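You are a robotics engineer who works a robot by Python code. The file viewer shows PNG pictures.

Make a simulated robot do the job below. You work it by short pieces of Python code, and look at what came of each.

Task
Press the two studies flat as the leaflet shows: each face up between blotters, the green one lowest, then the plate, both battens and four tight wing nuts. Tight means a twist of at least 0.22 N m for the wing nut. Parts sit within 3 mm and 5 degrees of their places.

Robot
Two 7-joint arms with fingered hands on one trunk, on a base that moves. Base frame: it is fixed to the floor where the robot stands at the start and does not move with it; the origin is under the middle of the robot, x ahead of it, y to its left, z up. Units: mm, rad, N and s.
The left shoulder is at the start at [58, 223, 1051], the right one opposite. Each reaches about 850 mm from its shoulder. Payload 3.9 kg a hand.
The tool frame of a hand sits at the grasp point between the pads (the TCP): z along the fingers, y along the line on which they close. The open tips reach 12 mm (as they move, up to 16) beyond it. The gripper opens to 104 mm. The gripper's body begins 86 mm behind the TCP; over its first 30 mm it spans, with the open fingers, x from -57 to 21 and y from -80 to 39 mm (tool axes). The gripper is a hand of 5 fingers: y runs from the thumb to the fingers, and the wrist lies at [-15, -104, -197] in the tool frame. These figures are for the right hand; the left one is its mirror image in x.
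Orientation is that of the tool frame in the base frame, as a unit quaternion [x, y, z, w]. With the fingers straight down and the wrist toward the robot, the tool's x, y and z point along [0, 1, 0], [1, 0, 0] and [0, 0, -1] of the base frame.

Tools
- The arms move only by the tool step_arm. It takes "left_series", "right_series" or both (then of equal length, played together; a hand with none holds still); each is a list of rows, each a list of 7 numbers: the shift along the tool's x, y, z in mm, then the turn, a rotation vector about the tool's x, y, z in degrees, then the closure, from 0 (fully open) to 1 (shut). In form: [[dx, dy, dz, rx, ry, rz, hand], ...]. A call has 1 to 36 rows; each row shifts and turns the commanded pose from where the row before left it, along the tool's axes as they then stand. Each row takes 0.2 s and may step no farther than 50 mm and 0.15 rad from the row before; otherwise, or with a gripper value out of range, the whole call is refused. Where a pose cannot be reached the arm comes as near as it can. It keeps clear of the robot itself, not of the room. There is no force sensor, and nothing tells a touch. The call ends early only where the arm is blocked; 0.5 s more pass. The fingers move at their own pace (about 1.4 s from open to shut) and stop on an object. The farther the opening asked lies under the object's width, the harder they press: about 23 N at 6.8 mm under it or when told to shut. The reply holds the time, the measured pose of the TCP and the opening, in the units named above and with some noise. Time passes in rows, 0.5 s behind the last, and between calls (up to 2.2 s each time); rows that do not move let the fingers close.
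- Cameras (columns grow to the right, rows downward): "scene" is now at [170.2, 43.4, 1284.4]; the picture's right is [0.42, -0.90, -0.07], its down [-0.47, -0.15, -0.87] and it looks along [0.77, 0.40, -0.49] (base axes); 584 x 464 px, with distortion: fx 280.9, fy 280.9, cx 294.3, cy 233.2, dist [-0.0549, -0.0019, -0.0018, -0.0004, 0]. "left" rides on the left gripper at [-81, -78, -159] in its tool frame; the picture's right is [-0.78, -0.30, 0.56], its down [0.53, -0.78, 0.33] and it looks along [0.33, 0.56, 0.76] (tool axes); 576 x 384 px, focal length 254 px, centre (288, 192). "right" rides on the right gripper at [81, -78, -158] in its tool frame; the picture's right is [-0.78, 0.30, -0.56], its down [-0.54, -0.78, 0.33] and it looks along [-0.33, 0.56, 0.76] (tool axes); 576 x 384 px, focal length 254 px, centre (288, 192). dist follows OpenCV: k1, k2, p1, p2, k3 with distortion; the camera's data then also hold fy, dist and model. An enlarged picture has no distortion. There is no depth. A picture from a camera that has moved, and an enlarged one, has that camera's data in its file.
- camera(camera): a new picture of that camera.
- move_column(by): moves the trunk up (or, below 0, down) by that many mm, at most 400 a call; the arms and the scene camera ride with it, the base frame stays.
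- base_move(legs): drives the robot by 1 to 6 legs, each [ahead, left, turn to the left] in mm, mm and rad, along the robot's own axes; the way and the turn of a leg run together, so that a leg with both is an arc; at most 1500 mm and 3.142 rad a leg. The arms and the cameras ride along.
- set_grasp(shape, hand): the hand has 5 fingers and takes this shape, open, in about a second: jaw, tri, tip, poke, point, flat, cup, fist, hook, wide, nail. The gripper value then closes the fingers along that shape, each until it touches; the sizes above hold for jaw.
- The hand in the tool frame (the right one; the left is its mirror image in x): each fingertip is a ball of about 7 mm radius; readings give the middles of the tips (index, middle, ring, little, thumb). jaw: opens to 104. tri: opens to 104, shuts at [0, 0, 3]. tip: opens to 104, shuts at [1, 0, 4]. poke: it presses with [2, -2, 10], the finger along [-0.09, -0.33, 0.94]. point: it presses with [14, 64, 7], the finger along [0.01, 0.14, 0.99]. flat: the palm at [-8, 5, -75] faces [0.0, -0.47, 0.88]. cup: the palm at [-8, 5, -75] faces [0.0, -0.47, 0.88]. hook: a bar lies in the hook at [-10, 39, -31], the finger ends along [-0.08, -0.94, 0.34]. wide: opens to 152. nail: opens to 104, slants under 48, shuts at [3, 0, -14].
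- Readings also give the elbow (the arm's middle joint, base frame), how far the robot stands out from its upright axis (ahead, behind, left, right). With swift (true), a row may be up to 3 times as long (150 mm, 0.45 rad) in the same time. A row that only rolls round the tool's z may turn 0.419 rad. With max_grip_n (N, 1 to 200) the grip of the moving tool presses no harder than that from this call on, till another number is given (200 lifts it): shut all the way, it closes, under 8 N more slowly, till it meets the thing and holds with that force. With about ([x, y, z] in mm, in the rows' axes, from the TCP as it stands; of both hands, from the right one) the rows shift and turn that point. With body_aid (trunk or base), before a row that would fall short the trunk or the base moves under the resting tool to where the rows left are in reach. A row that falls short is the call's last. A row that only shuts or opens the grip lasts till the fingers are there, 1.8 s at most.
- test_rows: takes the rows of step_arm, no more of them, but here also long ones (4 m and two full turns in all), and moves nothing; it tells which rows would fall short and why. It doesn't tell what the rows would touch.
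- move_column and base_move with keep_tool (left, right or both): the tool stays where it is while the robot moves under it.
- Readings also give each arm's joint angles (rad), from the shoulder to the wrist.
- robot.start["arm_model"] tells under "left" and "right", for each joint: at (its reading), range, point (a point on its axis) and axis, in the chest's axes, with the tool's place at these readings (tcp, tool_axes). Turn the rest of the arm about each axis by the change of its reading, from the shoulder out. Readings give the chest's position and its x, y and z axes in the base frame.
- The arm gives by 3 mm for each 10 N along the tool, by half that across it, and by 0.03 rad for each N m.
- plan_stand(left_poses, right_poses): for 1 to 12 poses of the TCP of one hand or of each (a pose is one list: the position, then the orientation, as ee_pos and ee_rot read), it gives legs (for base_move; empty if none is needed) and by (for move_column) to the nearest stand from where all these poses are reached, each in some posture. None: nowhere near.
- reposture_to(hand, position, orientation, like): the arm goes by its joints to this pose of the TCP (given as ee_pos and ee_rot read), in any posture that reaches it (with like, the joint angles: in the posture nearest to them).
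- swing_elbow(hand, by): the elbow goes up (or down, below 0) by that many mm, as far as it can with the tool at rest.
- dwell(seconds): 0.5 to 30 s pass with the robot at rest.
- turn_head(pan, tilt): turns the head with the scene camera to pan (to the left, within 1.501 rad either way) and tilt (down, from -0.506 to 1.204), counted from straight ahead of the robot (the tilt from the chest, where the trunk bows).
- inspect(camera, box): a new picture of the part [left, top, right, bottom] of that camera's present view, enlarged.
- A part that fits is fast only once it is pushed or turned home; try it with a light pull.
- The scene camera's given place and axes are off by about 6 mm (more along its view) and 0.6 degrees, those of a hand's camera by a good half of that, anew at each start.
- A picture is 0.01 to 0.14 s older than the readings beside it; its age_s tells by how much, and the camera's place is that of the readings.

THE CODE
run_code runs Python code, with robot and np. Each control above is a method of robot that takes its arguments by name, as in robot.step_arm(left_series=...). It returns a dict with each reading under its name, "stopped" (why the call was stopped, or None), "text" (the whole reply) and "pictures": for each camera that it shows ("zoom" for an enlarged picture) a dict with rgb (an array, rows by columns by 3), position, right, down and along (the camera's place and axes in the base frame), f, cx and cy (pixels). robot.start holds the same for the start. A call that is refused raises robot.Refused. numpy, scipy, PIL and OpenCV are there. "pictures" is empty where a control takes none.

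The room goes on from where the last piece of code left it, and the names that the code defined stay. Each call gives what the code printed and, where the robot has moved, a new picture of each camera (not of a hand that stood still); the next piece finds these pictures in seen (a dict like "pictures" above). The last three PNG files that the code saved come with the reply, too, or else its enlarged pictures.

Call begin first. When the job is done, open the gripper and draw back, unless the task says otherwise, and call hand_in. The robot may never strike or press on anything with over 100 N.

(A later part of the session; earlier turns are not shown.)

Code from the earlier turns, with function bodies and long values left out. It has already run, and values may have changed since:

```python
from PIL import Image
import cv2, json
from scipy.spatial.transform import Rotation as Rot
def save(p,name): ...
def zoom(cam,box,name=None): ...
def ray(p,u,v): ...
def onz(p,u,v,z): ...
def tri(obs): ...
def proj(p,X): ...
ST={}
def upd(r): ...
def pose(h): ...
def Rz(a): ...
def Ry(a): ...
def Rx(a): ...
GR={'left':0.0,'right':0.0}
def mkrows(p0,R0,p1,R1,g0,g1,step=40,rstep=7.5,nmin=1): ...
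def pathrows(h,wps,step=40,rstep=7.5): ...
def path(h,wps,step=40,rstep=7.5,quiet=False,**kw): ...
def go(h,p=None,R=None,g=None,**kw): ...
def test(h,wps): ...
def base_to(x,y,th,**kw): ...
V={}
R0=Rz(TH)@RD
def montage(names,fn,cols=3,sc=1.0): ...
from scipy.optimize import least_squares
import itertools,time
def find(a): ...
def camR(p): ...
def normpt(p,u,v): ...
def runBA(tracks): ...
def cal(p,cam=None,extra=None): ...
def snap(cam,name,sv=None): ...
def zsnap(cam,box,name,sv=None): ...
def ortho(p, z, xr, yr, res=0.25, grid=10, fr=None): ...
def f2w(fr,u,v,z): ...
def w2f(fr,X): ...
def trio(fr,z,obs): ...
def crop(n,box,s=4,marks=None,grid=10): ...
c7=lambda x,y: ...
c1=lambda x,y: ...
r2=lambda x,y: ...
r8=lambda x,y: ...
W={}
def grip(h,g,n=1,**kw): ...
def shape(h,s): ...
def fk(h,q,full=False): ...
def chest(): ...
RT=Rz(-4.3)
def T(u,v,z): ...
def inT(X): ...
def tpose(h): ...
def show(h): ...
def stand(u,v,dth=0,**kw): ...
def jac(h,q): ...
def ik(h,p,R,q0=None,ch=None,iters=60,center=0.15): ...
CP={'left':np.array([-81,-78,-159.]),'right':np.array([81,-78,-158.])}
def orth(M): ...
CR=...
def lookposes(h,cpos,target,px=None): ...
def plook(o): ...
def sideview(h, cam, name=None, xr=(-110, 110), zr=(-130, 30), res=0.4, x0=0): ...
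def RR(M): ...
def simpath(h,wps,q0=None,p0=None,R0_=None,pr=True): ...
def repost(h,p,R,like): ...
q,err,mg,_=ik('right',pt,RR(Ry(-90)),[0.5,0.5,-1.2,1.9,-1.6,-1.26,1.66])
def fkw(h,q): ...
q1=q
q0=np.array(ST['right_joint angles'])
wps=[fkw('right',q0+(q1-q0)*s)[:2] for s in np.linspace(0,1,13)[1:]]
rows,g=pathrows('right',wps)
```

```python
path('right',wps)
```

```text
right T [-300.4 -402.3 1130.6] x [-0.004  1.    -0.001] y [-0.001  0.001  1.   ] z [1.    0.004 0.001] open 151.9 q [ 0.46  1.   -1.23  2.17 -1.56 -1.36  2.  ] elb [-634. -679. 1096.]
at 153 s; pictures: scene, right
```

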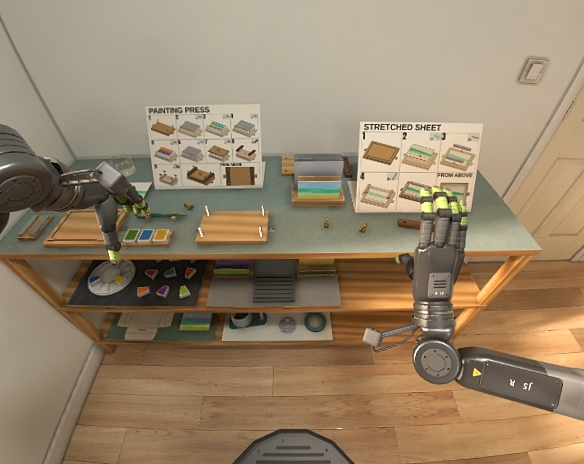

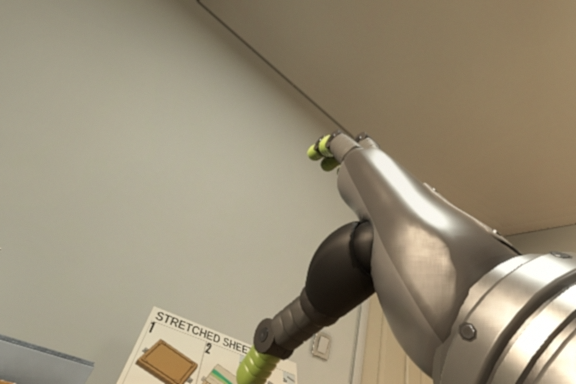

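```python
shape('left','tri'); grip('left',0.88)
stand(-425,-270)
t0=time.time();L=[]
for i in range(6):
    p=robot.camera(camera='left')['pictures']['left'];L.append(np.r_[p['position'],np.array(p['along'])*1000])
print(np.array(L),time.time()-t0)
t0=time.time();L=[]
for i in range(6):
    r=upd(robot.dwell(seconds=0.5));L.append(np.r_[r['left_ee_pos'],r['left_ee_rot'],r['left_opening'],r['robot x, y, heading']])
print(np.array(L),time.time()-t0)
print(ST['left_fingertips'])
```

```text
base [668.5, 356.0, -0.083] chest [640.9, 358.8, 1268.7]
T stand [-429.1 -274.9    0. ]
[[1019.2  537.6 1288.5  582.   283.  -762.3]
 [1019.2  537.6 1288.5  582.   283.  -762.3]
 [1019.2  537.6 1288.5  582.   283.  -762.3]
 [1019.2  537.6 1288.5  582.   283.  -762.3]
 [1019.2  537.6 1288.5  582.   283.  -762.3]
 [1019.2  537.6 1288.5  582.   283.  -762.3]] 6.792653322219849
[[1104.1    610.5   1129.4      0.738    0.675   -0.001    0.001   12.4    668.5    356.      -0.083]
 [1103.9    610.6   1129.4      0.738    0.675   -0.001    0.001   12.4    668.4    356.      -0.083]
 [1103.9    610.7   1129.4      0.738    0.675   -0.001    0.001   12.4    668.4    356.      -0.083]
 [1103.9    610.6   1129.4      0.738    0.675   -0.001    0.001   12.4    668.4    356.      -0.083]
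 [1104.     610.6   1129.4      0.738    0.675   -0.001    0.001   12.4    668.4    356.      -0.083]
 [1104.     610.6   1129.4      0.738    0.675   -0.001    0.001   12.4    668.4    356.      -0.083]] 3.923147201538086
[[-7.7, 12.5, 3.9], [9.0, 12.7, 3.2], [24.9, -7.5, -56.0], [36.9, -7.7, -61.5], [0.4, -14.2, 3.1]]
at 163 s; pictures: scene, right, left
```

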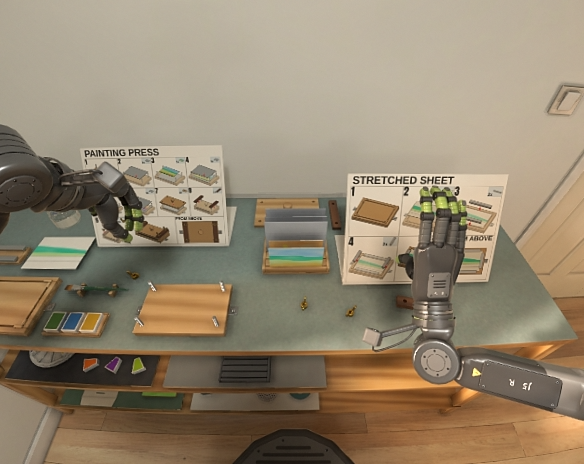

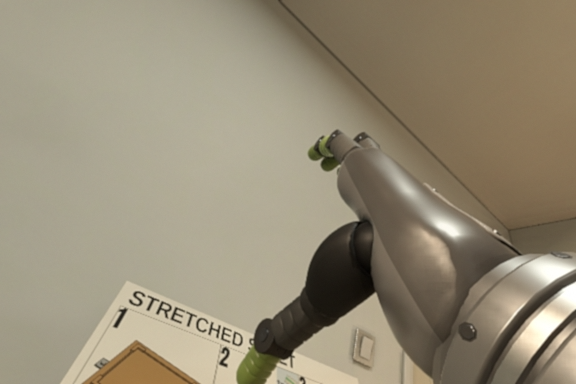

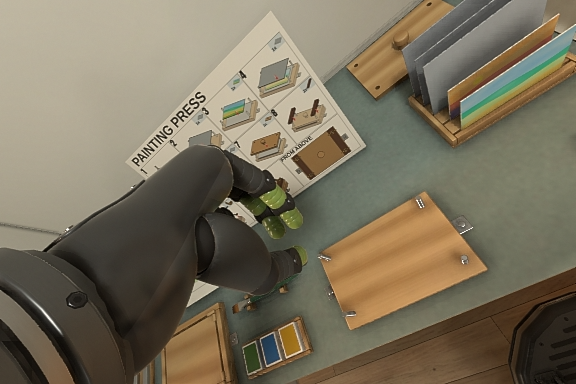

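```python
def perr(h,p,R):
    p0,R0_=pose(h);return np.linalg.norm(p-p0),np.linalg.norm(Rot.from_matrix(R0_.T@R).as_rotvec())
def fine(h,p,R,tol=0.6,rtol=0.005,n=4,quiet=False,**kw):
    for i in range(n):
        e,a=perr(h,p,R)
        if e<tol and a<rtol: break
        r=go(h,p,R,quiet=True,**kw)
        if r['stopped']: break
    if not quiet: show(h)
def tipsT(h):
    p,R=tpose(h);return (np.array(ST[h+'_fingertips'])@R.T+p).round(1)
def zat(cam,X,half=40,name=None,marks=None,cross=True):
    # zoom on world point X, half = half width in mm
    c=curcam(cam);u,v=proj(c,X);d=(X-c['position'])@c['along'];hw=max(half*c['f']/d,20);H,Wd=(464,584) if cam=='scene' else (384,576);hh=hw*H/Wd
    l=np.clip(u-hw,0,max(Wd-2*hw,0));t=np.clip(v-hh,0,max(H-2*hh,0))
    p=cal(zoom(cam,[l,t,min(l+2*hw,Wd),min(t+2*hh,H)]),cam)
    if name: V[name]=p
    return p
def curcam(cam):
    if cam=='scene': return snap('scene','_s')
    p,R=pose(cam);C=R@CR[cam]
    return dict(position=p+R@CP[cam],right=C[:,0],down=C[:,1],along=C[:,2],f=254.3,cx=288.,cy=192.)
def mark(p,pts=(),lines=(),col=(255,0,0)):
    im=p['rgb'].copy()
    for X in pts:
        u,v=proj(p,X); cv2.drawMarker(im,(int(round(u)),int(round(v))),col,cv2.MARKER_CROSS,9,1)
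    for L in lines:
        uv=proj(p,np.array(L)); cv2.polylines(im,[np.round(uv*16).astype(np.int32)],False,col,1,cv2.LINE_AA,4)
    return im
path('left',[(T(100,-180,1100),R0),(T(238.3,-222,1030),R0)])
fine('left',T(238.3,-222,990),R0)
print(tipsT('left'))
p=zat('left',T(225,-230,962),70,'t')
Image.fromarray(mark(p,[W[k] for k in('b1L','b2L','b3L')]+[T(238.3,-222,962)])).save('a.png')
```

```text
left T [ 239.3 -221.8 1026.3] x [-0.003  1.     0.004] y [ 1.     0.003 -0.002] z [-0.002  0.004 -1.   ] open 12.4 q [ 1.22  0.12 -0.96  0.99  0.54 -1.31  0.7 ] elb [-106.  -30. 1165.]
left T [ 237.4 -222.3  988.2] x [ 0.006  1.    -0.001] y [ 1.    -0.006  0.004] z [ 0.004 -0.001 -1.   ] open 12.4 q [ 1.16  0.12 -0.97  0.98  0.51 -1.23  0.7 ] elb [-114.  -26. 1144.]
[[ 249.9 -230.1  984.4]
 [ 250.2 -213.4  985. ]
 [ 229.8 -197.3 1044.1]
 [ 229.7 -185.3 1049.6]
 [ 223.3 -221.8  985. ]]
at 169 s; pictures: scene, right, left, a.png
```

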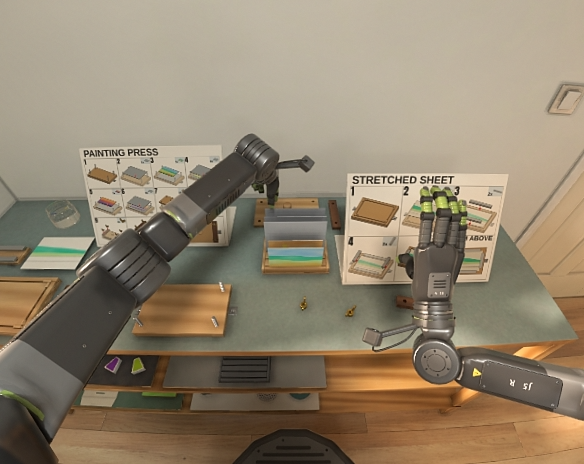

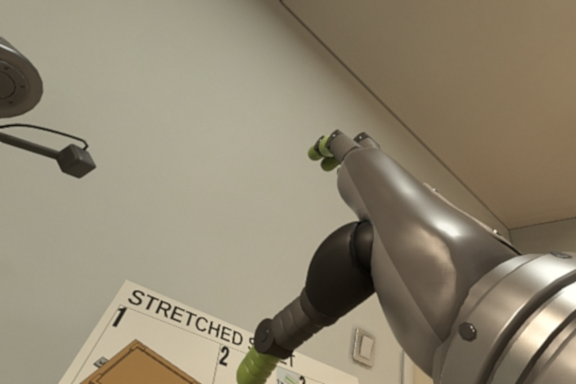

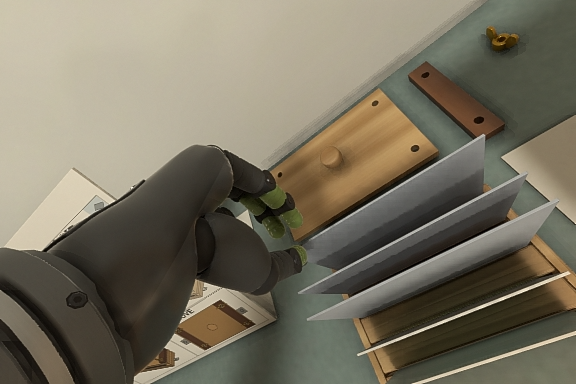

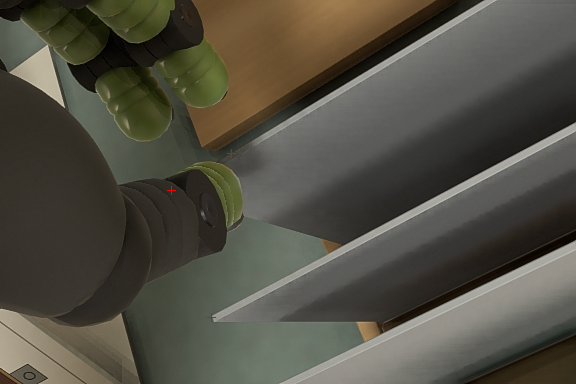

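```python
def rel(h,d=(0,0,0),w=(0,0,0),n=1,g=None,**kw):
    # d,w in T axes (mm, deg)
    p,R=pose(h); R1=Rot.from_rotvec(RT@np.radians(w)).as_matrix()@R; g=GR[h] if g is None else g
    rows=mkrows(p,R,p+RT@np.array(d,float),R1,g,g,nmin=n); r=upd(robot.step_arm(**{h+'_series':rows},**kw));GR[h]=g;return r
def rv(h,R): return (RT.T@Rot.from_matrix(pose(h)[1]@R.T).as_rotvec()*1000).round(1)
for d in [(0,0,0),(0,0,0),(0,0,1),(0,0,1),(0,0,1),(0,0,1),(0,0,-1),(0,0,-1),(0,0,-1),(1,0,0),(1,0,0),(-1,0,0),(-1,0,0),(0,1,0),(0,1,0),(0,-1,0),(0,-1,0)]:
    rel('left',d);a=tpose('left')[0].round(1);upd(robot.dwell(seconds=0.5));print(d,a,tpose('left')[0].round(1),rv('left',R0),ST['chest position'])
```

```text
(0, 0, 0) [ 237.6 -222.5  988.2] [ 237.5 -222.5  988.3] [-1.3 -4.3 -5.6] [639.7, 356.4, 1268.4]
(0, 0, 0) [ 237.5 -222.5  988.3] [ 237.5 -222.5  988.3] [-2.7 -2.9 -5.6] [639.7, 356.5, 1268.4]
(0, 0, 1) [ 238.7 -223.9  990.3] [ 238.2 -223.7  990.8] [-2.6 -5.8 -5.6] [639.7, 356.5, 1268.4]
(0, 0, 1) [ 238.1 -223.8  991.8] [ 238.3 -223.9  992. ] [-2.6 -5.8 -5.6] [639.7, 356.5, 1268.4]
(0, 0, 1) [ 238.6 -223.8  993.8] [ 238.6 -223.8  993.8] [-1.3 -4.3 -8.4] [639.7, 356.5, 1268.4]
(0, 0, 1) [ 236.9 -222.7  993.7] [ 236.9 -222.8  993.8] [-2.7 -2.9 -5.6] [639.7, 356.4, 1268.4]
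(0, 0, -1) [ 237.8 -222.3  992.7] [ 237.8 -222.2  992.9] [-2.7 -2.9 -5.6] [639.7, 356.4, 1268.4]
(0, 0, -1) [ 237.9 -222.2  992.9] [ 238.  -222.2  992.7] [-2.7 -2.9 -5.6] [639.7, 356.5, 1268.4]
(0, 0, -1) [ 237.9 -223.   991.4] [ 238.  -222.9  991.5] [-1.4 -1.5 -5.6] [639.7, 356.4, 1268.4]
(1, 0, 0) [ 238.4 -221.7  990.8] [ 238.4 -221.8  990.9] [-2.7 -2.9 -5.6] [639.7, 356.5, 1268.4]
(1, 0, 0) [ 238.3 -223.1  990.2] [ 238.3 -223.2  990.3] [-2.7 -2.9 -5.6] [639.7, 356.5, 1268.4]
(-1, 0, 0) [ 238.7 -222.3  990.7] [ 238.7 -222.2  990.6] [-2.7 -2.9 -5.6] [639.7, 356.4, 1268.4]
(-1, 0, 0) [ 236.6 -222.8  992.5] [ 236.6 -222.8  992.3] [-2.7 -2.9 -5.6] [639.7, 356.4, 1268.4]
(0, 1, 0) [ 236.2 -222.   990.9] [ 236.1 -222.   990.9] [-2.7 -2.9 -5.6] [639.7, 356.4, 1268.4]
(0, 1, 0) [ 237.  -220.5  991.5] [ 237.1 -220.4  991.1] [-2.7 -2.9 -5.6] [639.7, 356.5, 1268.4]
(0, -1, 0) [ 238.2 -222.5  991.5] [ 238.2 -222.5  991.5] [-1.4 -1.5 -5.6] [639.7, 356.5, 1268.4]
(0, -1, 0) [ 238.1 -223.8  990.8] [ 238.1 -223.8  991. ] [-1.4 -1.5 -5.6] [639.7, 356.5, 1268.4]
at 185 s; pictures: scene
```

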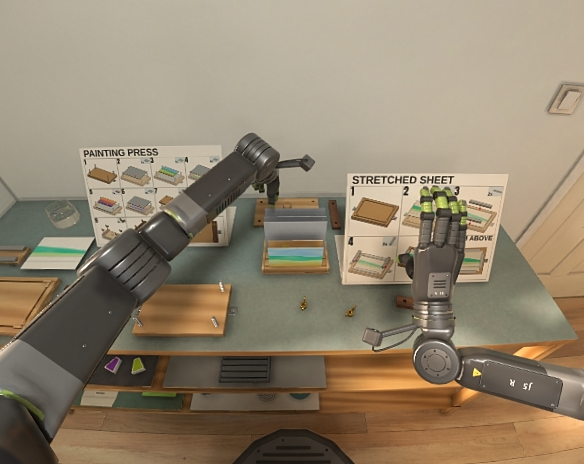

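```python
def darkblob(p,uv,rad):
    g=cv2.cvtColor(p['rgb'],cv2.COLOR_RGB2GRAY).astype(float);u,v=uv
    for it in range(3):
        Y,X=np.mgrid[0:g.shape[0],0:g.shape[1]];m=(X-u)**2+(Y-v)**2<rad**2
        hi=np.percentile(g[m],80);lo=np.percentile(g[m],3);w=np.clip((hi*.65+lo*.35-g)/((hi-lo)*.3),0,1)*m
        u,v=(w*X).sum()/w.sum(),(w*Y).sum()/w.sum()
    return u,v,np.sqrt(w.sum()/np.pi)
cum=np.zeros(3);out=[]
for d in [(0,0,0),(0,0,1),(0,0,-1),(1,0,0),(-1,0,0),(0,1,0),(0,-1,0),(0,0,1),(0,0,-1),(1,0,0),(-1,0,0),(0,1,0),(0,-1,0)]:
    rel('left',d);cum+=d;upd(robot.dwell(seconds=0.5))
    p=cal(zoom('left',[360,90,480,170]),'left');s=576/120
    u,v,r=darkblob(p,((414.5-360)*s,(148-90)*s),35)
    if not out: p0=p
    print(cum,'read',(tpose('left')[0]-cum).round(1),'hole via reading',inT(onz(p,u,v,830)).round(1)[:2],'hole via command',(inT(onz(p0,u,v,830-cum[2]))+cum).round(1)[:2]);out.append(1)
```

```text
[0. 0. 0.] read [ 238.1 -223.7  990.9] hole via reading [ 328.3 -354. ] hole via command [ 328.3 -354. ]
[0. 0. 1.] read [ 237.3 -222.8  990.5] hole via reading [ 328.7 -354.9] hole via command [ 328.3 -354. ]
[0. 0. 0.] read [ 238.5 -224.1  990.8] hole via reading [ 329.7 -354.3] hole via command [ 328.5 -353.9]
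[1. 0. 0.] read [ 237.7 -222.9  990.6] hole via reading [ 328.6 -355.2] hole via command [ 328.8 -353.8]
[0. 0. 0.] read [ 236.4 -222.5  989.3] hole via reading [ 328.3 -354.9] hole via command [ 329.  -354.9]
[0. 1. 0.] read [ 236.9 -221.9  990.3] hole via reading [ 328.2 -354.9] hole via command [ 329.  -354.9]
[0. 0. 0.] read [ 237.2 -223.8  990. ] hole via reading [ 329.4 -354.8] hole via command [ 329.  -354.4]
[0. 0. 1.] read [ 236.  -223.4  990.8] hole via reading [ 329.2 -355.8] hole via command [ 328.4 -354.3]
[0. 0. 0.] read [ 236.4 -223.1  992.4] hole via reading [ 328.3 -353.7] hole via command [ 329.5 -354.5]
[1. 0. 0.] read [ 235.8 -223.2  990.8] hole via reading [ 329.2 -355.4] hole via command [ 329.5 -354.3]
[0. 0. 0.] read [ 235.  -223.6  992. ] hole via reading [ 328.1 -353.8] hole via command [ 329.1 -354.4]
[0. 1. 0.] read [ 236.6 -222.3  990.7] hole via reading [ 328.4 -353.4] hole via command [ 329.1 -355.4]
[0. 0. 0.] read [ 238.3 -222.6  990.5] hole via reading [ 328.2 -355.5] hole via command [ 328.8 -354.9]
at 199 s; pictures: scene, 289_zoom.png, 292_zoom.png, 295_zoom.png
```

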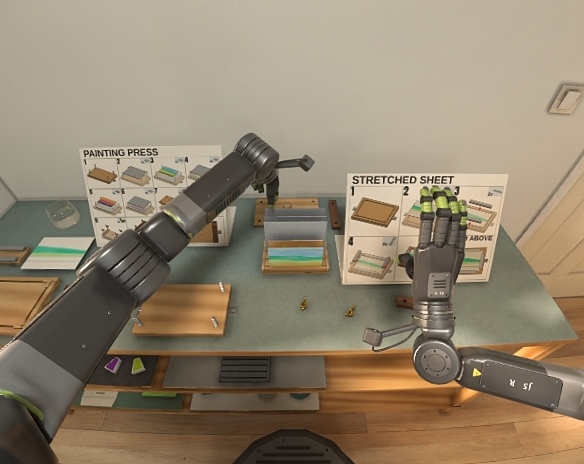

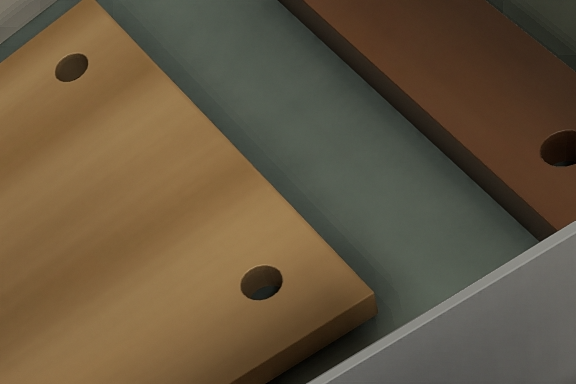

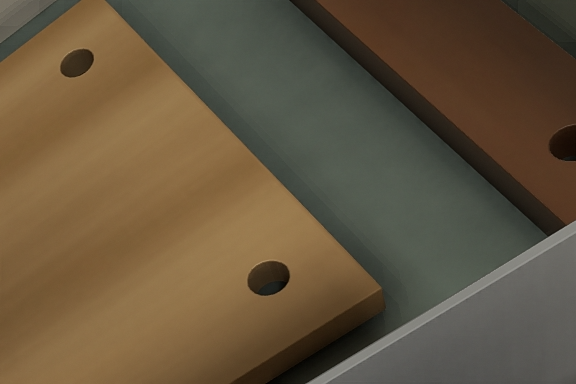

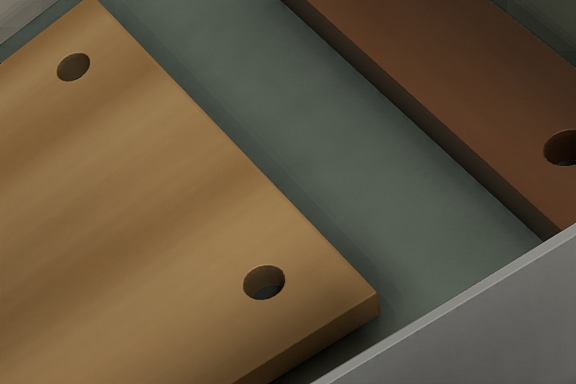

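```python
EST={}
def meas(h): return np.array(ST[h+'_ee_pos'],float), Rot.from_quat(ST[h+'_ee_rot']).as_matrix()
def pose(h):
    if h not in EST: EST[h]=meas(h)
    return EST[h][0].copy(),EST[h][1].copy()
def upd(r,reset=True):
    for k,v in r.items():
        if k not in('pictures','text'): ST[k]=v
    if r.get('stopped'): print('STOPPED:',r['stopped'])
    if reset: EST.clear()
    return r
def dwell(s=0.5): return upd(robot.dwell(seconds=s),False)
DEV={}
def send(rowsd,k=None,**kw):
    pre={h:pose(h) for h in('left','right')}
    r=upd(robot.step_arm(**{h+'_series':v for h,v in rowsd.items()},**kw),False)
    for h,rows in rowsd.items():
        p,R=pre[h];L=0
        for w in rows:
            p=p+R@np.array(w[:3]);R=R@Rot.from_rotvec(np.radians(w[3:6])).as_matrix();L+=np.linalg.norm(w[:3])+3*np.linalg.norm(w[3:6])
        pm,Rm=meas(h);dv=Rot.from_matrix(Rm@R.T).as_rotvec();DEV[h]=(RT.T@(pm-p),RT.T@dv*1000)
        kk=k if k is not None else (0.0 if L==0 else 0.3 if L<60 else 0.7)
        if r.get('stopped') or (k is None and np.linalg.norm(pm-p)>5): kk=1
        EST[h]=(p+kk*(pm-p),Rot.from_rotvec(kk*dv).as_matrix()@R);GR[h]=rows[-1][6]
    return r
def path(h,wps,step=40,rstep=7.5,quiet=False,**kw):
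    rows,g=pathrows(h,wps,step,rstep);r=None
    for i in range(0,len(rows),36):
        r=send({h:rows[i:i+36]},**kw)
        if r.get('stopped'): raise RuntimeError('stopped: '+str(r['stopped']))
    if not quiet: show(h)
    return r
def grip(h,g,n=1,**kw): return send({h:[[0,0,0,0,0,0,float(g)]]*n},**kw)
def shape(h,s):
    r=upd(robot.set_grasp(shape=s,hand=h),False); GR[h]=0.0; return r
def rel(h,d=(0,0,0),w=(0,0,0),n=1,g=None,**kw):
    p,R=pose(h); R1=Rot.from_rotvec(RT@np.radians(w)).as_matrix()@R; g=GR[h] if g is None else g
    return send({h:mkrows(p,R,p+RT@np.array(d,float),R1,g,g,nmin=n)},**kw)
def fine(h,p,R,n=2,quiet=False,**kw):
    for i in range(n+1):
        e,a=perr(h,p,R)
        if i and e<0.25 and a<0.002: break
        go(h,p,R,quiet=True,**kw)
    if not quiet: show(h)
fine('left',T(238.8,-222,980),R0)
go('left',T(238.8,-222,957),R0,step=6);print(DEV['left']);print(tipsT('left'))
p=zat('left',T(235,-225,962),50,'t');save(p,'a.png')
```

```text
left T [ 238.8 -222.1  980.1] x [-0.001  1.     0.   ] y [1.    0.001 0.   ] z [-0. -0. -1.] open 12.4 q [ 1.14  0.12 -0.96  0.96  0.49 -1.22  0.71] elb [-116.  -31. 1143.]
left T [ 238.8 -221.9  957.1] x [-0.001  1.     0.001] y [ 1.     0.001 -0.   ] z [-0.     0.001 -1.   ] open 12.4 q [ 1.12  0.1  -0.97  0.92  0.48 -1.17  0.71] elb [-115.  -37. 1137.]
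(array([0.081, 0.487, 0.4  ]), array([2.827, 0.106, 2.894]))
[[ 251.3 -229.5  953.2]
 [ 251.5 -212.8  953.9]
 [ 231.3 -197.  1013.1]
 [ 231.1 -185.  1018.7]
 [ 224.6 -221.5  954. ]]
at 201 s; pictures: scene, left, a.png
```

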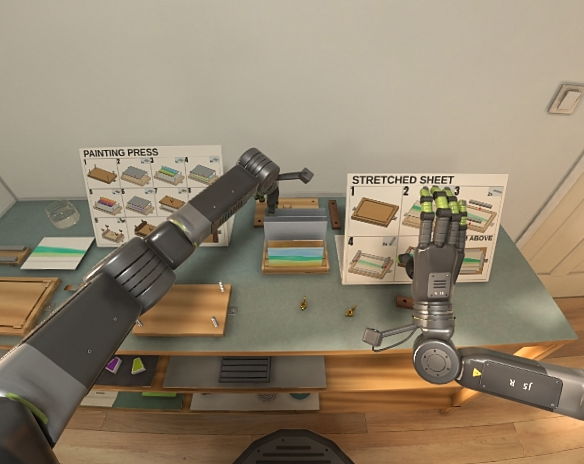

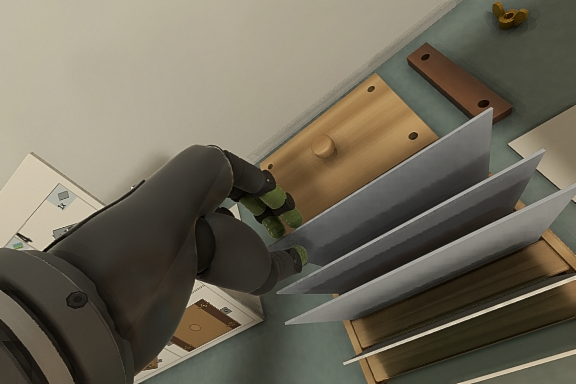

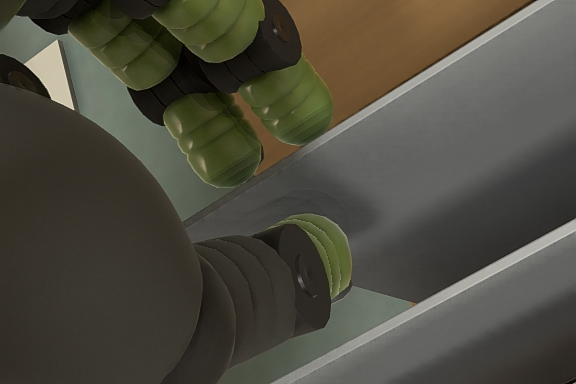

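```python
go('left',T(238.3,-222,954),R0,step=6)
grip('left',1.0,max_grip_n=10);dwell(0.5);print(ST['left_opening'],ST['left_fingertips'],DEV['left'])
p=zat('left',T(235,-225,962),50,'t');save(p,'a.png')
go('left',T(238.3,-222,990),R0,step=6);print(DEV['left'])
```

```text
left T [ 238.2 -222.1  954. ] x [-0.001  1.     0.   ] y [1.    0.001 0.   ] z [-0. -0. -1.] open 12.4 q [ 1.11  0.11 -0.97  0.93  0.47 -1.17  0.71] elb [-120.  -38. 1129.]
0.0 [[-8.0, 6.5, 3.6], [9.0, 7.0, 2.8], [24.3, -7.5, -60.6], [36.1, -6.7, -66.4], [0.0, -4.0, 2.6]] (array([-0.272, -0.372,  0.17 ]), array([0.   , 0.   , 2.026]))
left T [ 238.  -221.8  990.2] x [-0.001  1.    -0.   ] y [1.    0.001 0.   ] z [ 0. -0. -1.] open 0.0 q [ 1.16  0.13 -0.98  0.97  0.51 -1.23  0.72] elb [-110.  -30. 1148.]
(array([-0.945,  0.774,  0.8  ]), array([-1.36 , -1.467,  2.894]))
at 205 s; pictures: scene, left, a.png
```

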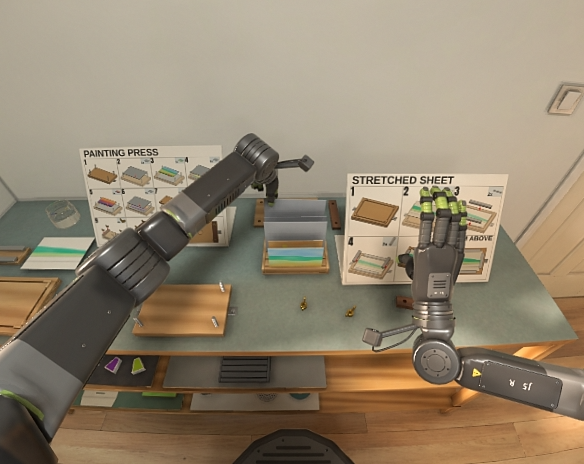

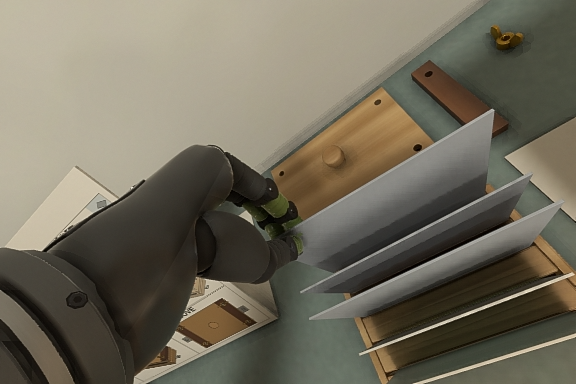

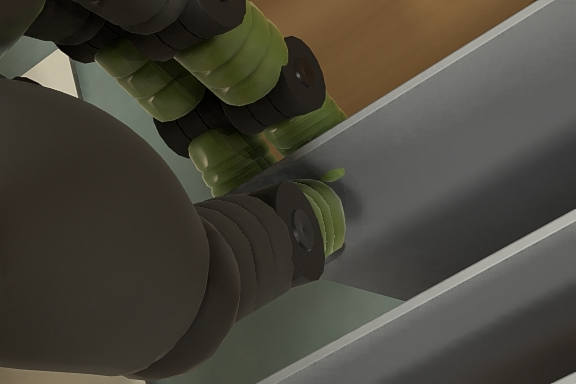

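```python
path('left',[(T(238,-222,1125),R0)],step=15)
path('left',[(T(150,-210,1160),R0),(T(50,-190,1180),R0)],step=20)
fine('left',T(50,-190,1180),R0)
```

```text
left T [ 238.3 -222.4 1125.9] x [0.004 1.    0.001] y [ 1.    -0.004  0.001] z [ 0.001  0.001 -1.   ] open 0.0 q [ 1.36  0.1  -0.88  0.99  0.59 -1.46  0.64] elb [ -92.  -38. 1215.]
left T [  48.2 -190.  1178.9] x [0.004 1.    0.001] y [ 1.    -0.004  0.001] z [ 0.001  0.001 -1.   ] open 0.0 q [ 1.4   0.48 -0.99  1.92  0.91 -1.88  1.12] elb [-121.   82. 1226.]
left T [  49.9 -190.2 1179.8] x [-0.001  1.     0.001] y [ 1.     0.001 -0.   ] z [-0.     0.001 -1.   ] open 0.0 q [ 1.42  0.5  -1.05  1.91  0.93 -1.84  1.15] elb [-121.   88. 1242.]
at 211 s; pictures: scene, right, left
```

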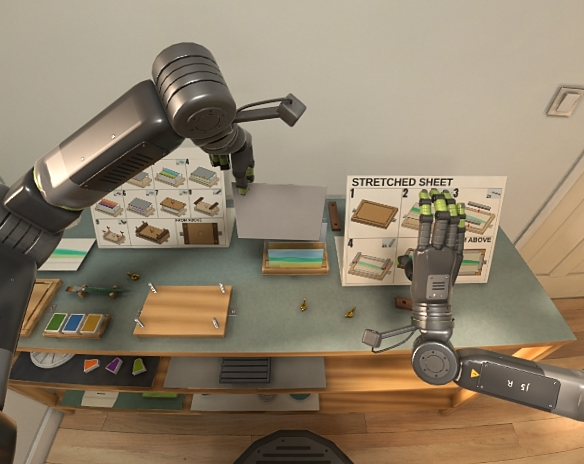

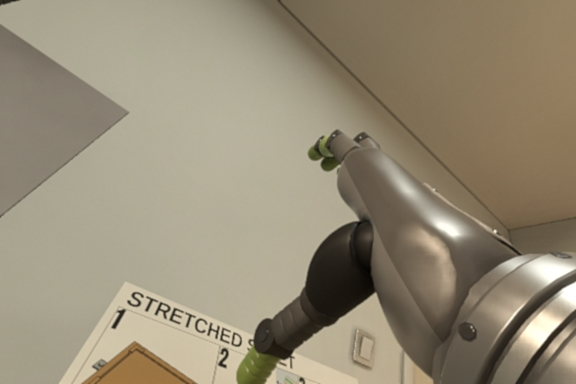

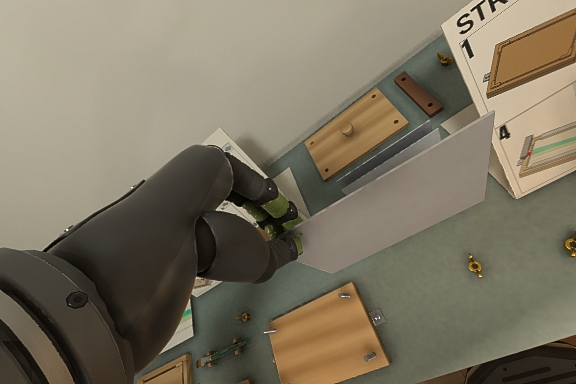

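```python
RB=RR(Ry(-90))
go('right',T(-10,-330,1130),RB,0.0)
fine('right',T(-10,-330,1130),RB)
for c in('left','right','scene'): snap(c,'h'+c)
a=zsnap('left',[270,95,540,275],'hl');b=zsnap('scene',[215,160,345,263],'hs')
montage([a['rgb'],V['hright']['rgb'],b['rgb']],'a.png',cols=3)
```

```text
right T [ -11.5 -330.6 1128.6] x [ 0.001  1.    -0.003] y [-0.002  0.003  1.   ] z [ 1.    -0.001  0.002] open 151.9 q [ 0.47  0.5  -1.31  2.05 -1.64 -1.34  1.62] elb [-285. -638. 1010.]
right T [  -9.7 -329.8 1129.6] x [-0.001  1.    -0.   ] y [0. 0. 1.] z [ 1.     0.001 -0.   ] open 151.9 q [ 0.47  0.5  -1.31  2.05 -1.63 -1.33  1.62] elb [-282. -638. 1012.]
at 214 s; pictures: scene, right, a.png
```

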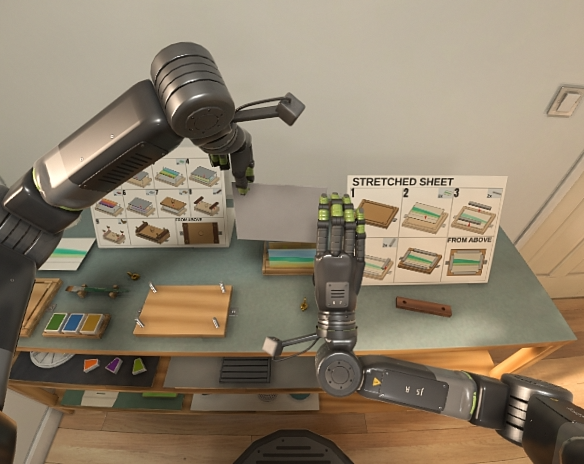

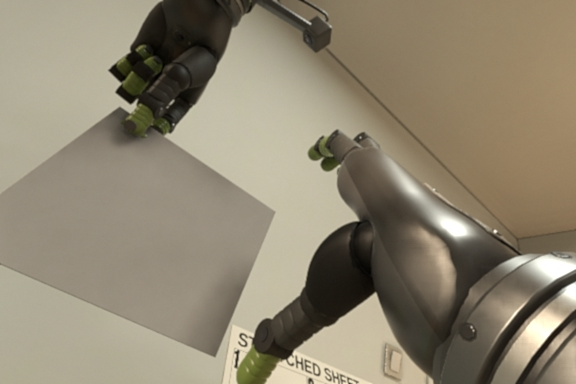

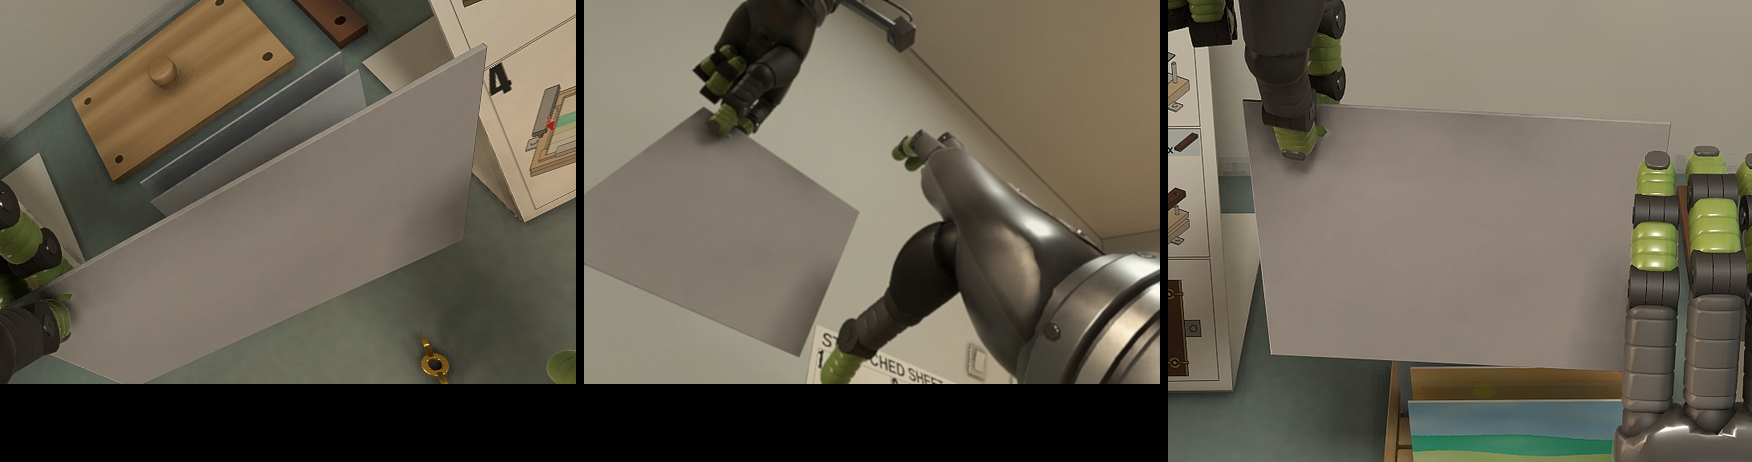

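```python
from scipy.ndimage import map_coordinates, gaussian_filter
def boxedges(c,R,dims,campos):
    a,b,t=np.array(dims)/2;l=R.T@(campos-c);sz=1 if l[2]>0 else -1;E=[]
    for k,(ax,s) in enumerate([(0,1),(0,-1),(1,1),(1,-1)]):
        vis=s*l[ax]>(a,b)[ax];zz=-sz*t if vis else sz*t
        if ax==0: E.append((k,np.array([s*a,-b,zz]),np.array([s*a,b,zz])))
        else: E.append((k,np.array([-a,s*b,zz]),np.array([a,s*b,zz])))
    return E
def imgf(p):
    if '_f' not in p: p['_f']=np.stack([gaussian_filter(p['rgb'][...,i].astype(np.float32),0.8) for i in range(3)])
    return p['_f']
def search(p,uv,nrm,rng,tang):
    f=imgf(p);s=np.arange(-rng-1,rng+1.01,0.5)
    prof=0
    for o in(-2,0,2):
        pts=uv[:,None,:]+s[None,:,None]*nrm+o*tang
        prof=prof+np.stack([map_coordinates(f[i],[pts[...,1],pts[...,0]],order=1,mode='nearest') for i in range(3)],-1)/3
    g=np.linalg.norm(prof[:,2:]-prof[:,:-2],axis=-1);ss=s[1:-1]
    gw=np.minimum(g,25+0.2*g)*np.exp(-0.5*(ss/(rng*0.9))**2)
    i=np.clip(gw.argmax(1),1,len(ss)-2);n=np.arange(len(uv));a,b,c=g[n,i-1],g[n,i],g[n,i+1]
    off=ss[i]+0.5*np.clip(0.5*(a-c)/np.minimum(a-2*b+c,-1e-6),-1,1)
    H,Wd=f.shape[1:];ok=(b>3)&(b>=a)&(b>=c)&(uv[:,0]>3)&(uv[:,0]<Wd-4)&(uv[:,1]>3)&(uv[:,1]<H-4)
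    return off,ok
def fullpx(p,uv):
    f0=280.9 if p['cam']=='scene' else 254.3;c0=(294.3,233.2) if p['cam']=='scene' else (288,192)
    return (uv-np.array([p['cx'],p['cy']]))*f0/p['f']+np.array(c0)
def fitbox(views,c,R,dims,sig=(5,5,5,.1,.1,.1),dsig=(1e-3,1e-3),rngs=(5,3,2,1.2,1.2),skip=(),N=30,pr=True,occ=None):
    # sig: prior sigma of shift (own axes, mm) and turn (rad)
    c0,Rs,d0=np.array(c,float),R.copy(),np.array(dims,float);x=np.zeros(8);sg=np.r_[sig,dsig]
    def st(x): return c0+Rs@x[:3],Rs@Rot.from_rotvec(x[3:6]).as_matrix(),d0+np.r_[x[6:8],0]
    for rmm in rngs:
        c,R,d=st(x);obs=[]
        for vi,p in enumerate(views):
            for k,A,B in boxedges(c,R,d,p['position']):
                if (vi,k) in skip: continue
                L=A+(B-A)*np.linspace(.04,.96,N)[:,None];X=L@R.T+c;dep=(X-p['position'])@p['along']
                if dep.min()<20: continue
                uv=proj(p,X);t=uv[-1]-uv[0];t/=np.linalg.norm(t);n=np.array([-t[1],t[0]]);sc=p['f']/dep.mean()
                off,ok=search(p,uv,n,max(2,rmm*sc),t)
                if occ is not None: ok&=occ(vi,p,X)
                if ok.sum()>3: obs.append((p,L[ok]/d,uv[ok]+off[ok,None]*n,n,sc,vi,k))
        def res(x,full=False):
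            c,R,d=st(x);r=[((proj(p,(L*d)@R.T+c)-m)@n)/sc for p,L,m,n,sc,_,_ in obs]
            if full: return r
            e=np.concatenate(r)/(0.12*rmm+0.15)
            return np.r_[np.sign(e)*np.sqrt(np.log1p(e*e))*0.7,x/sg]
        x=least_squares(res,x,x_scale=[1,1,1,.01,.01,.01,1,1],max_nfev=30).x
    c,R,d=st(x)
    if pr:
        print('c',inT(c).round(2),'dims',d.round(1),'axes(T)\n',(RT.T@R).T.round(3).tolist())
        print(' resid',[(o[5],o[6],int((np.abs(r)<.6).sum()),round(float(np.median(r)),2)) for o,r in zip(obs,res(x,True))])
    return c,R,d
def boxlines(c,R,d,p):
    return [np.array([R@(A+(B-A)*s)+c for s in np.linspace(0,1,5)]) for k,A,B in boxedges(c,R,d,p['position'])]
def showbox(views,c,R,d,fn='a.png',cols=3):
    montage([mark(p,lines=boxlines(c,R,d,p)) for p in views],fn,cols=cols)
hl,hr,hs=V['hl'],V['hright'],V['hs']
TR=tri([(hl,486,46),(hr,275,212),(hs,502,124)]);BRc=tri([(hl,462,239),(hr,216,356)]);TL=tri([(hr,121,107),(hs,76,100)])
print(inT(TR[0]),TR[1],inT(BRc[0]),BRc[1],inT(TL[0]),TL[1])
# sheet axes: x = toward top edge, y = left, z = face normal (toward robot)
RS=RT@np.array([[0,0,1],[0,1,0],[-1,0,0.]]).T
cS=(TL[0]+BRc[0])/2
c,R,d=fitbox([hl,hr,hs],cS,RS,(128,169,2),dsig=(5,5),rngs=(8,5,3,2,1.2,1.2))
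showbox([hl,hr,hs],c,R,d)
```

```text
[  45.614 -338.128 1180.562] [0.5, 0.2, 0.3] [  34.314 -331.067 1047.59 ] [1.3, 1.3] [  50.985 -170.422 1188.813] [0.5, 0.5]
c [  43.63 -250.04 1117.46] dims [135.2 168.3   2. ] axes(T)
 [[0.075, -0.05, 0.996], [0.031, 0.998, 0.048], [-0.997, 0.027, 0.077]]
 resid [(0, 0, 28, -0.04), (0, 1, 29, -0.02), (0, 3, 28, 0.31), (1, 0, 21, -0.04), (1, 1, 19, -0.18), (1, 2, 1, -0.72), (1, 3, 3, -0.66), (2, 0, 13, 0.1), (2, 1, 18, 0.15), (2, 2, 27, 0.04), (2, 3, 7, -0.36)]
at 214 s; pictures: a.png
```

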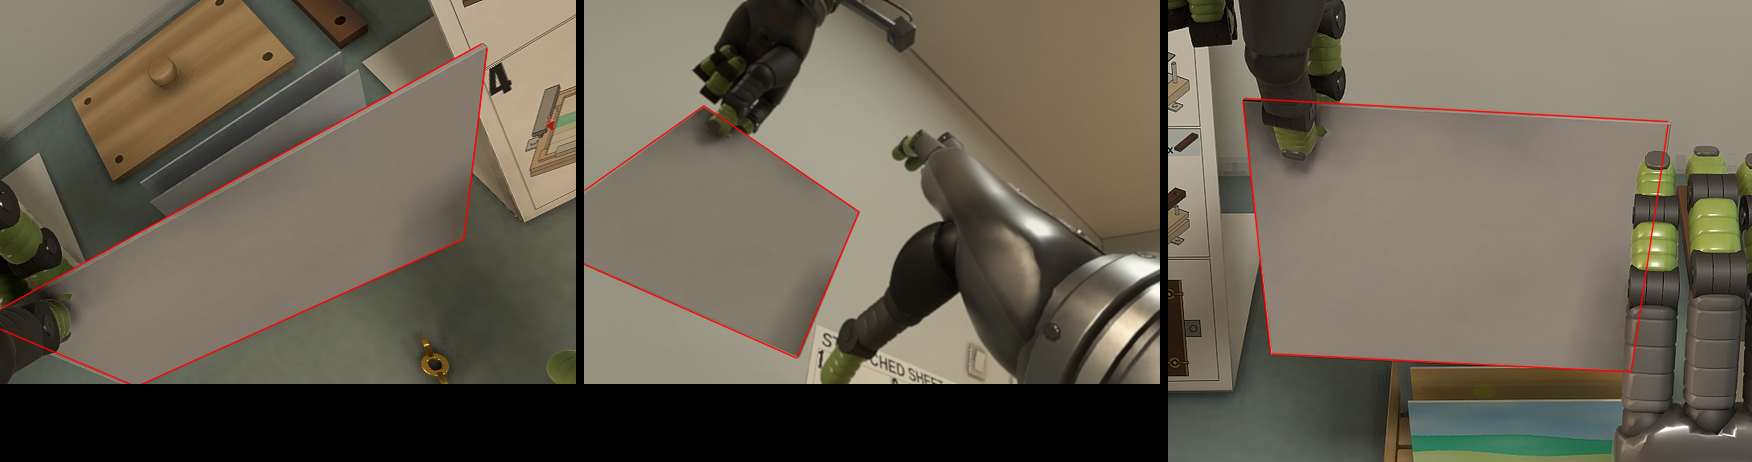

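```python
BL=np.array([134.5,168.3,2.]);SD=np.array([96,146,2.])
def Bpose(c,R,zoff,xoff=-3):
    Rb=np.c_[R[:,1],R[:,0],-R[:,2]]; return c-Rb@np.array([xoff,0,zoff]),Rb
pB,RBs=Bpose(c,R,-8)
test('right',[(pB-RBs[:,2]*40,RBs),(pB,RBs)])
fine('right',pB-RBs[:,2]*35,RBs)
hl=zsnap('left',[270,95,540,320],'hl');hs=zsnap('scene',[215,160,345,263],'hs');hr=snap('right','hr')
c,R,d=fitbox([hl,hr,hs],c,R,BL)
showbox([hl,hr,hs],c,R,d)
```

```text
every row is in reach
right fingertips at the last pose, as now bent (base frame): [[1142.0, 351.0, 1201.0], [1142.0, 334.0, 1201.0], [1137.0, 317.0, 1202.0], [1114.0, 302.0, 1196.0], [1130.0, 354.0, 1036.0]]
right T [  16.8 -246.9 1120.4] x [0.031 0.998 0.047] y [ 0.075 -0.05   0.996] z [ 0.997 -0.027 -0.077] open 151.9 q [ 0.52  0.2  -1.31  1.84 -1.56 -1.36  1.54] elb [-257. -548.  992.]
c [  41.09 -253.17 1120.31] dims [134.5 168.3   2. ] axes(T)
 [[0.085, -0.01, 0.996], [0.044, 0.999, 0.007], [-0.995, 0.043, 0.085]]
 resid [(0, 0, 26, -0.04), (0, 1, 12, -0.16), (0, 2, 10, 0.26), (0, 3, 27, -0.17), (1, 0, 11, 0.03), (1, 1, 7, 0.13), (1, 3, 4, 0.6), (2, 0, 23, 0.04), (2, 1, 12, -0.01), (2, 2, 18, 0.26), (2, 3, 20, -0.29)]
at 217 s; pictures: scene, right, a.png
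```

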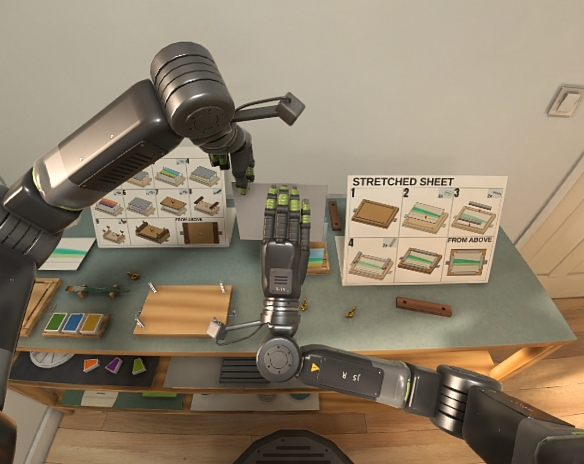

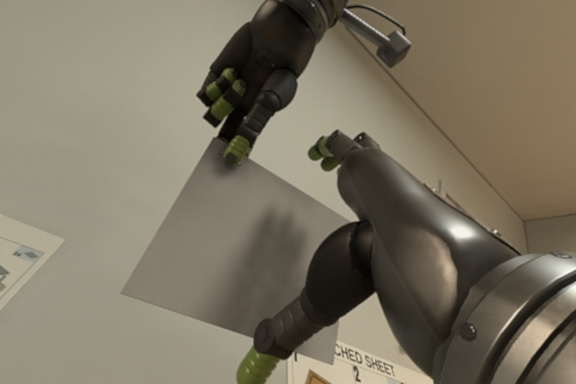

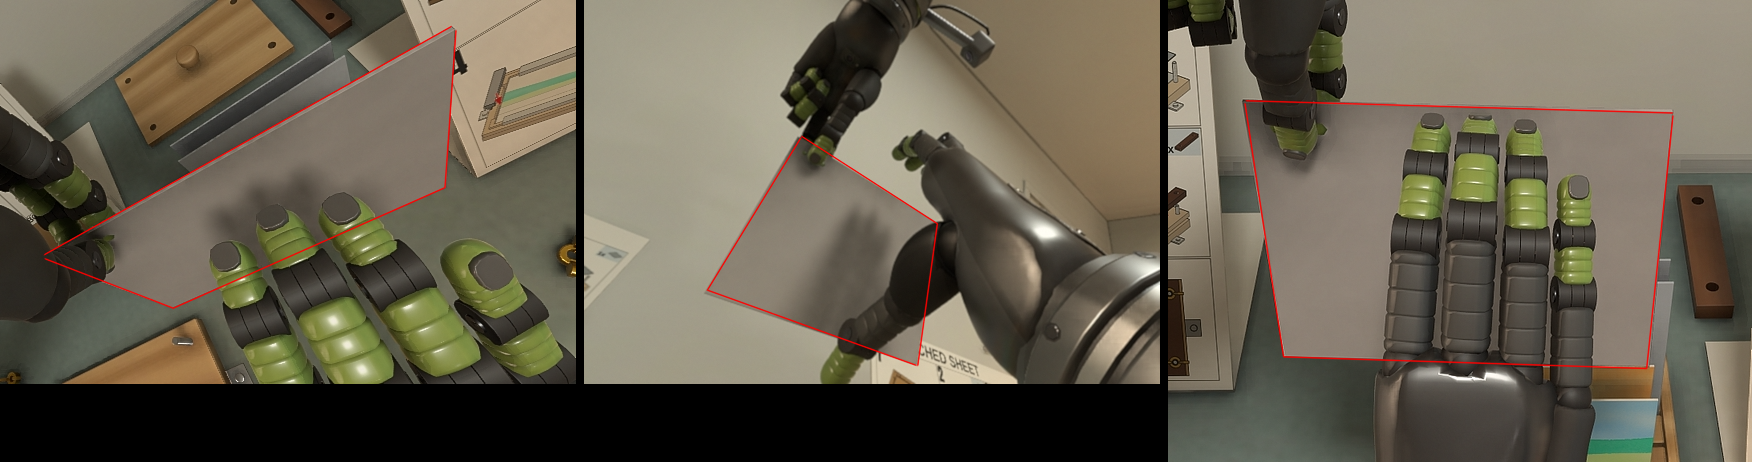

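```python
ims=[]
for i in range(5):
    dwell(1.0)
    p=cal(zoom('scene',[215,160,345,263]),'scene');l=snap('left','t')
    c1_,R1_,_=fitbox([p,l],c,R,BL,rngs=(6,4,2,1.2),pr=False)
    print(inT(c1_).round(1),(RT.T@R1_)[:,1].round(3),(RT.T@R1_)[:,2].round(3),ST['left_fingertips'][:2],ST['left_fingertips'][4],inT(ST['left_ee_pos']).round(1))
    ims.append(mark(p,lines=boxlines(c,R,d,p)))
montage(ims[::2],'a.png')
```

```text
[  40.8 -253.2 1120.6] [0.038 0.999 0.004] [-0.996  0.038  0.082] [[-9.9, 6.7, 4.1], [9.5, 6.2, 3.9]] [-1.0, -5.2, 3.2] [  50.3 -189.1 1180.4]
[  40.9 -253.2 1120.8] [0.041 0.999 0.007] [-0.996  0.04   0.083] [[-9.9, 6.7, 4.1], [9.5, 6.2, 3.9]] [-1.0, -5.2, 3.2] [  50.3 -189.1 1180.4]
[  43.  -252.4 1120.5] [0.011 1.    0.02 ] [-0.997  0.009  0.08 ] [[-9.9, 6.7, 4.1], [10.1, 7.3, 3.5]] [-1.0, -5.2, 3.2] [  50.3 -189.1 1180.4]
[  43.  -252.3 1119.9] [0.012 1.    0.019] [-0.997  0.011  0.071] [[-9.9, 6.7, 4.1], [10.1, 7.3, 3.5]] [-0.1, -4.7, 3.0] [  50.3 -189.1 1180.4]
[  43.  -251.9 1120. ] [0.012 1.    0.021] [-0.997  0.01   0.075] [[-9.9, 6.7, 4.1], [10.1, 7.3, 3.5]] [-0.1, -4.7, 3.0] [  50.3 -189.1 1180.4]
at 222 s; pictures: scene, a.png
```

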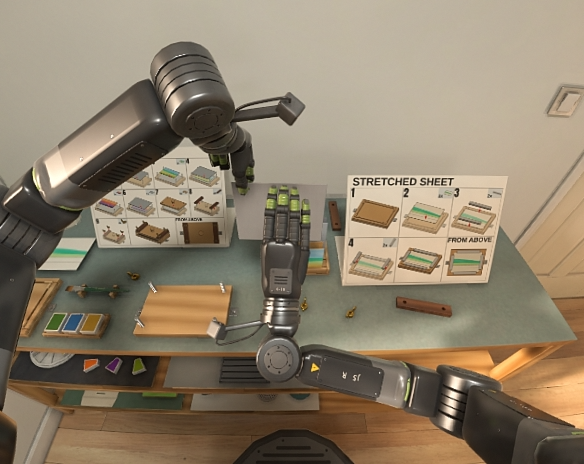

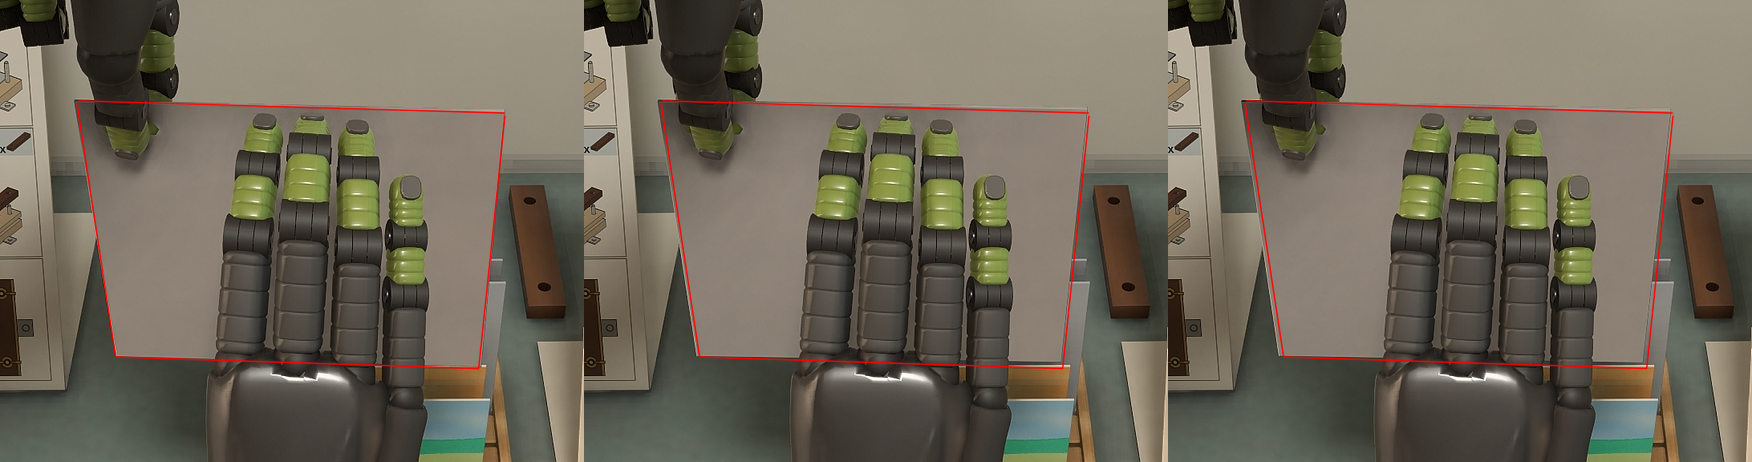

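```python
def meas_held(c,R,dims,rngs=(6,4,2,1.2),pr=False,fn=None):
    vs=[zat('left',c,135),zat('scene',c,125),snap('right','hr')]
    c,R,_=fitbox(vs,c,R,dims,rngs=rngs,pr=pr)
    if fn: showbox(vs,c,R,dims,fn)
    return c,R
def inhand(h,c,R):
    p,Rh=pose(h);return Rh.T@(c-p),Rh.T@R
c,R=meas_held(c1_,R1_,BL)
pB,RBs=Bpose(c,R,-9.5)
fine('right',pB-RBs[:,2]*18,RBs,quiet=True)
go('right',pB,RBs,step=8)
c,R=meas_held(c,R,BL,fn='a.png');print(inhand('right',c,R))
```

```text
right T [  52.7 -248.6 1118.3] x [0.017 1.    0.021] y [ 0.087 -0.022  0.996] z [ 0.996 -0.015 -0.087] open 151.9 q [ 0.56  0.2  -1.27  1.76 -1.51 -1.3   1.58] elb [-247. -543. 1005.]
(array([ -2.097,  -1.58 , -10.858]), array([[-0.013,  1.   ,  0.028],
       [ 1.   ,  0.013, -0.008],
       [-0.009,  0.028, -1.   ]]))
at 225 s; pictures: scene, right, a.png
```

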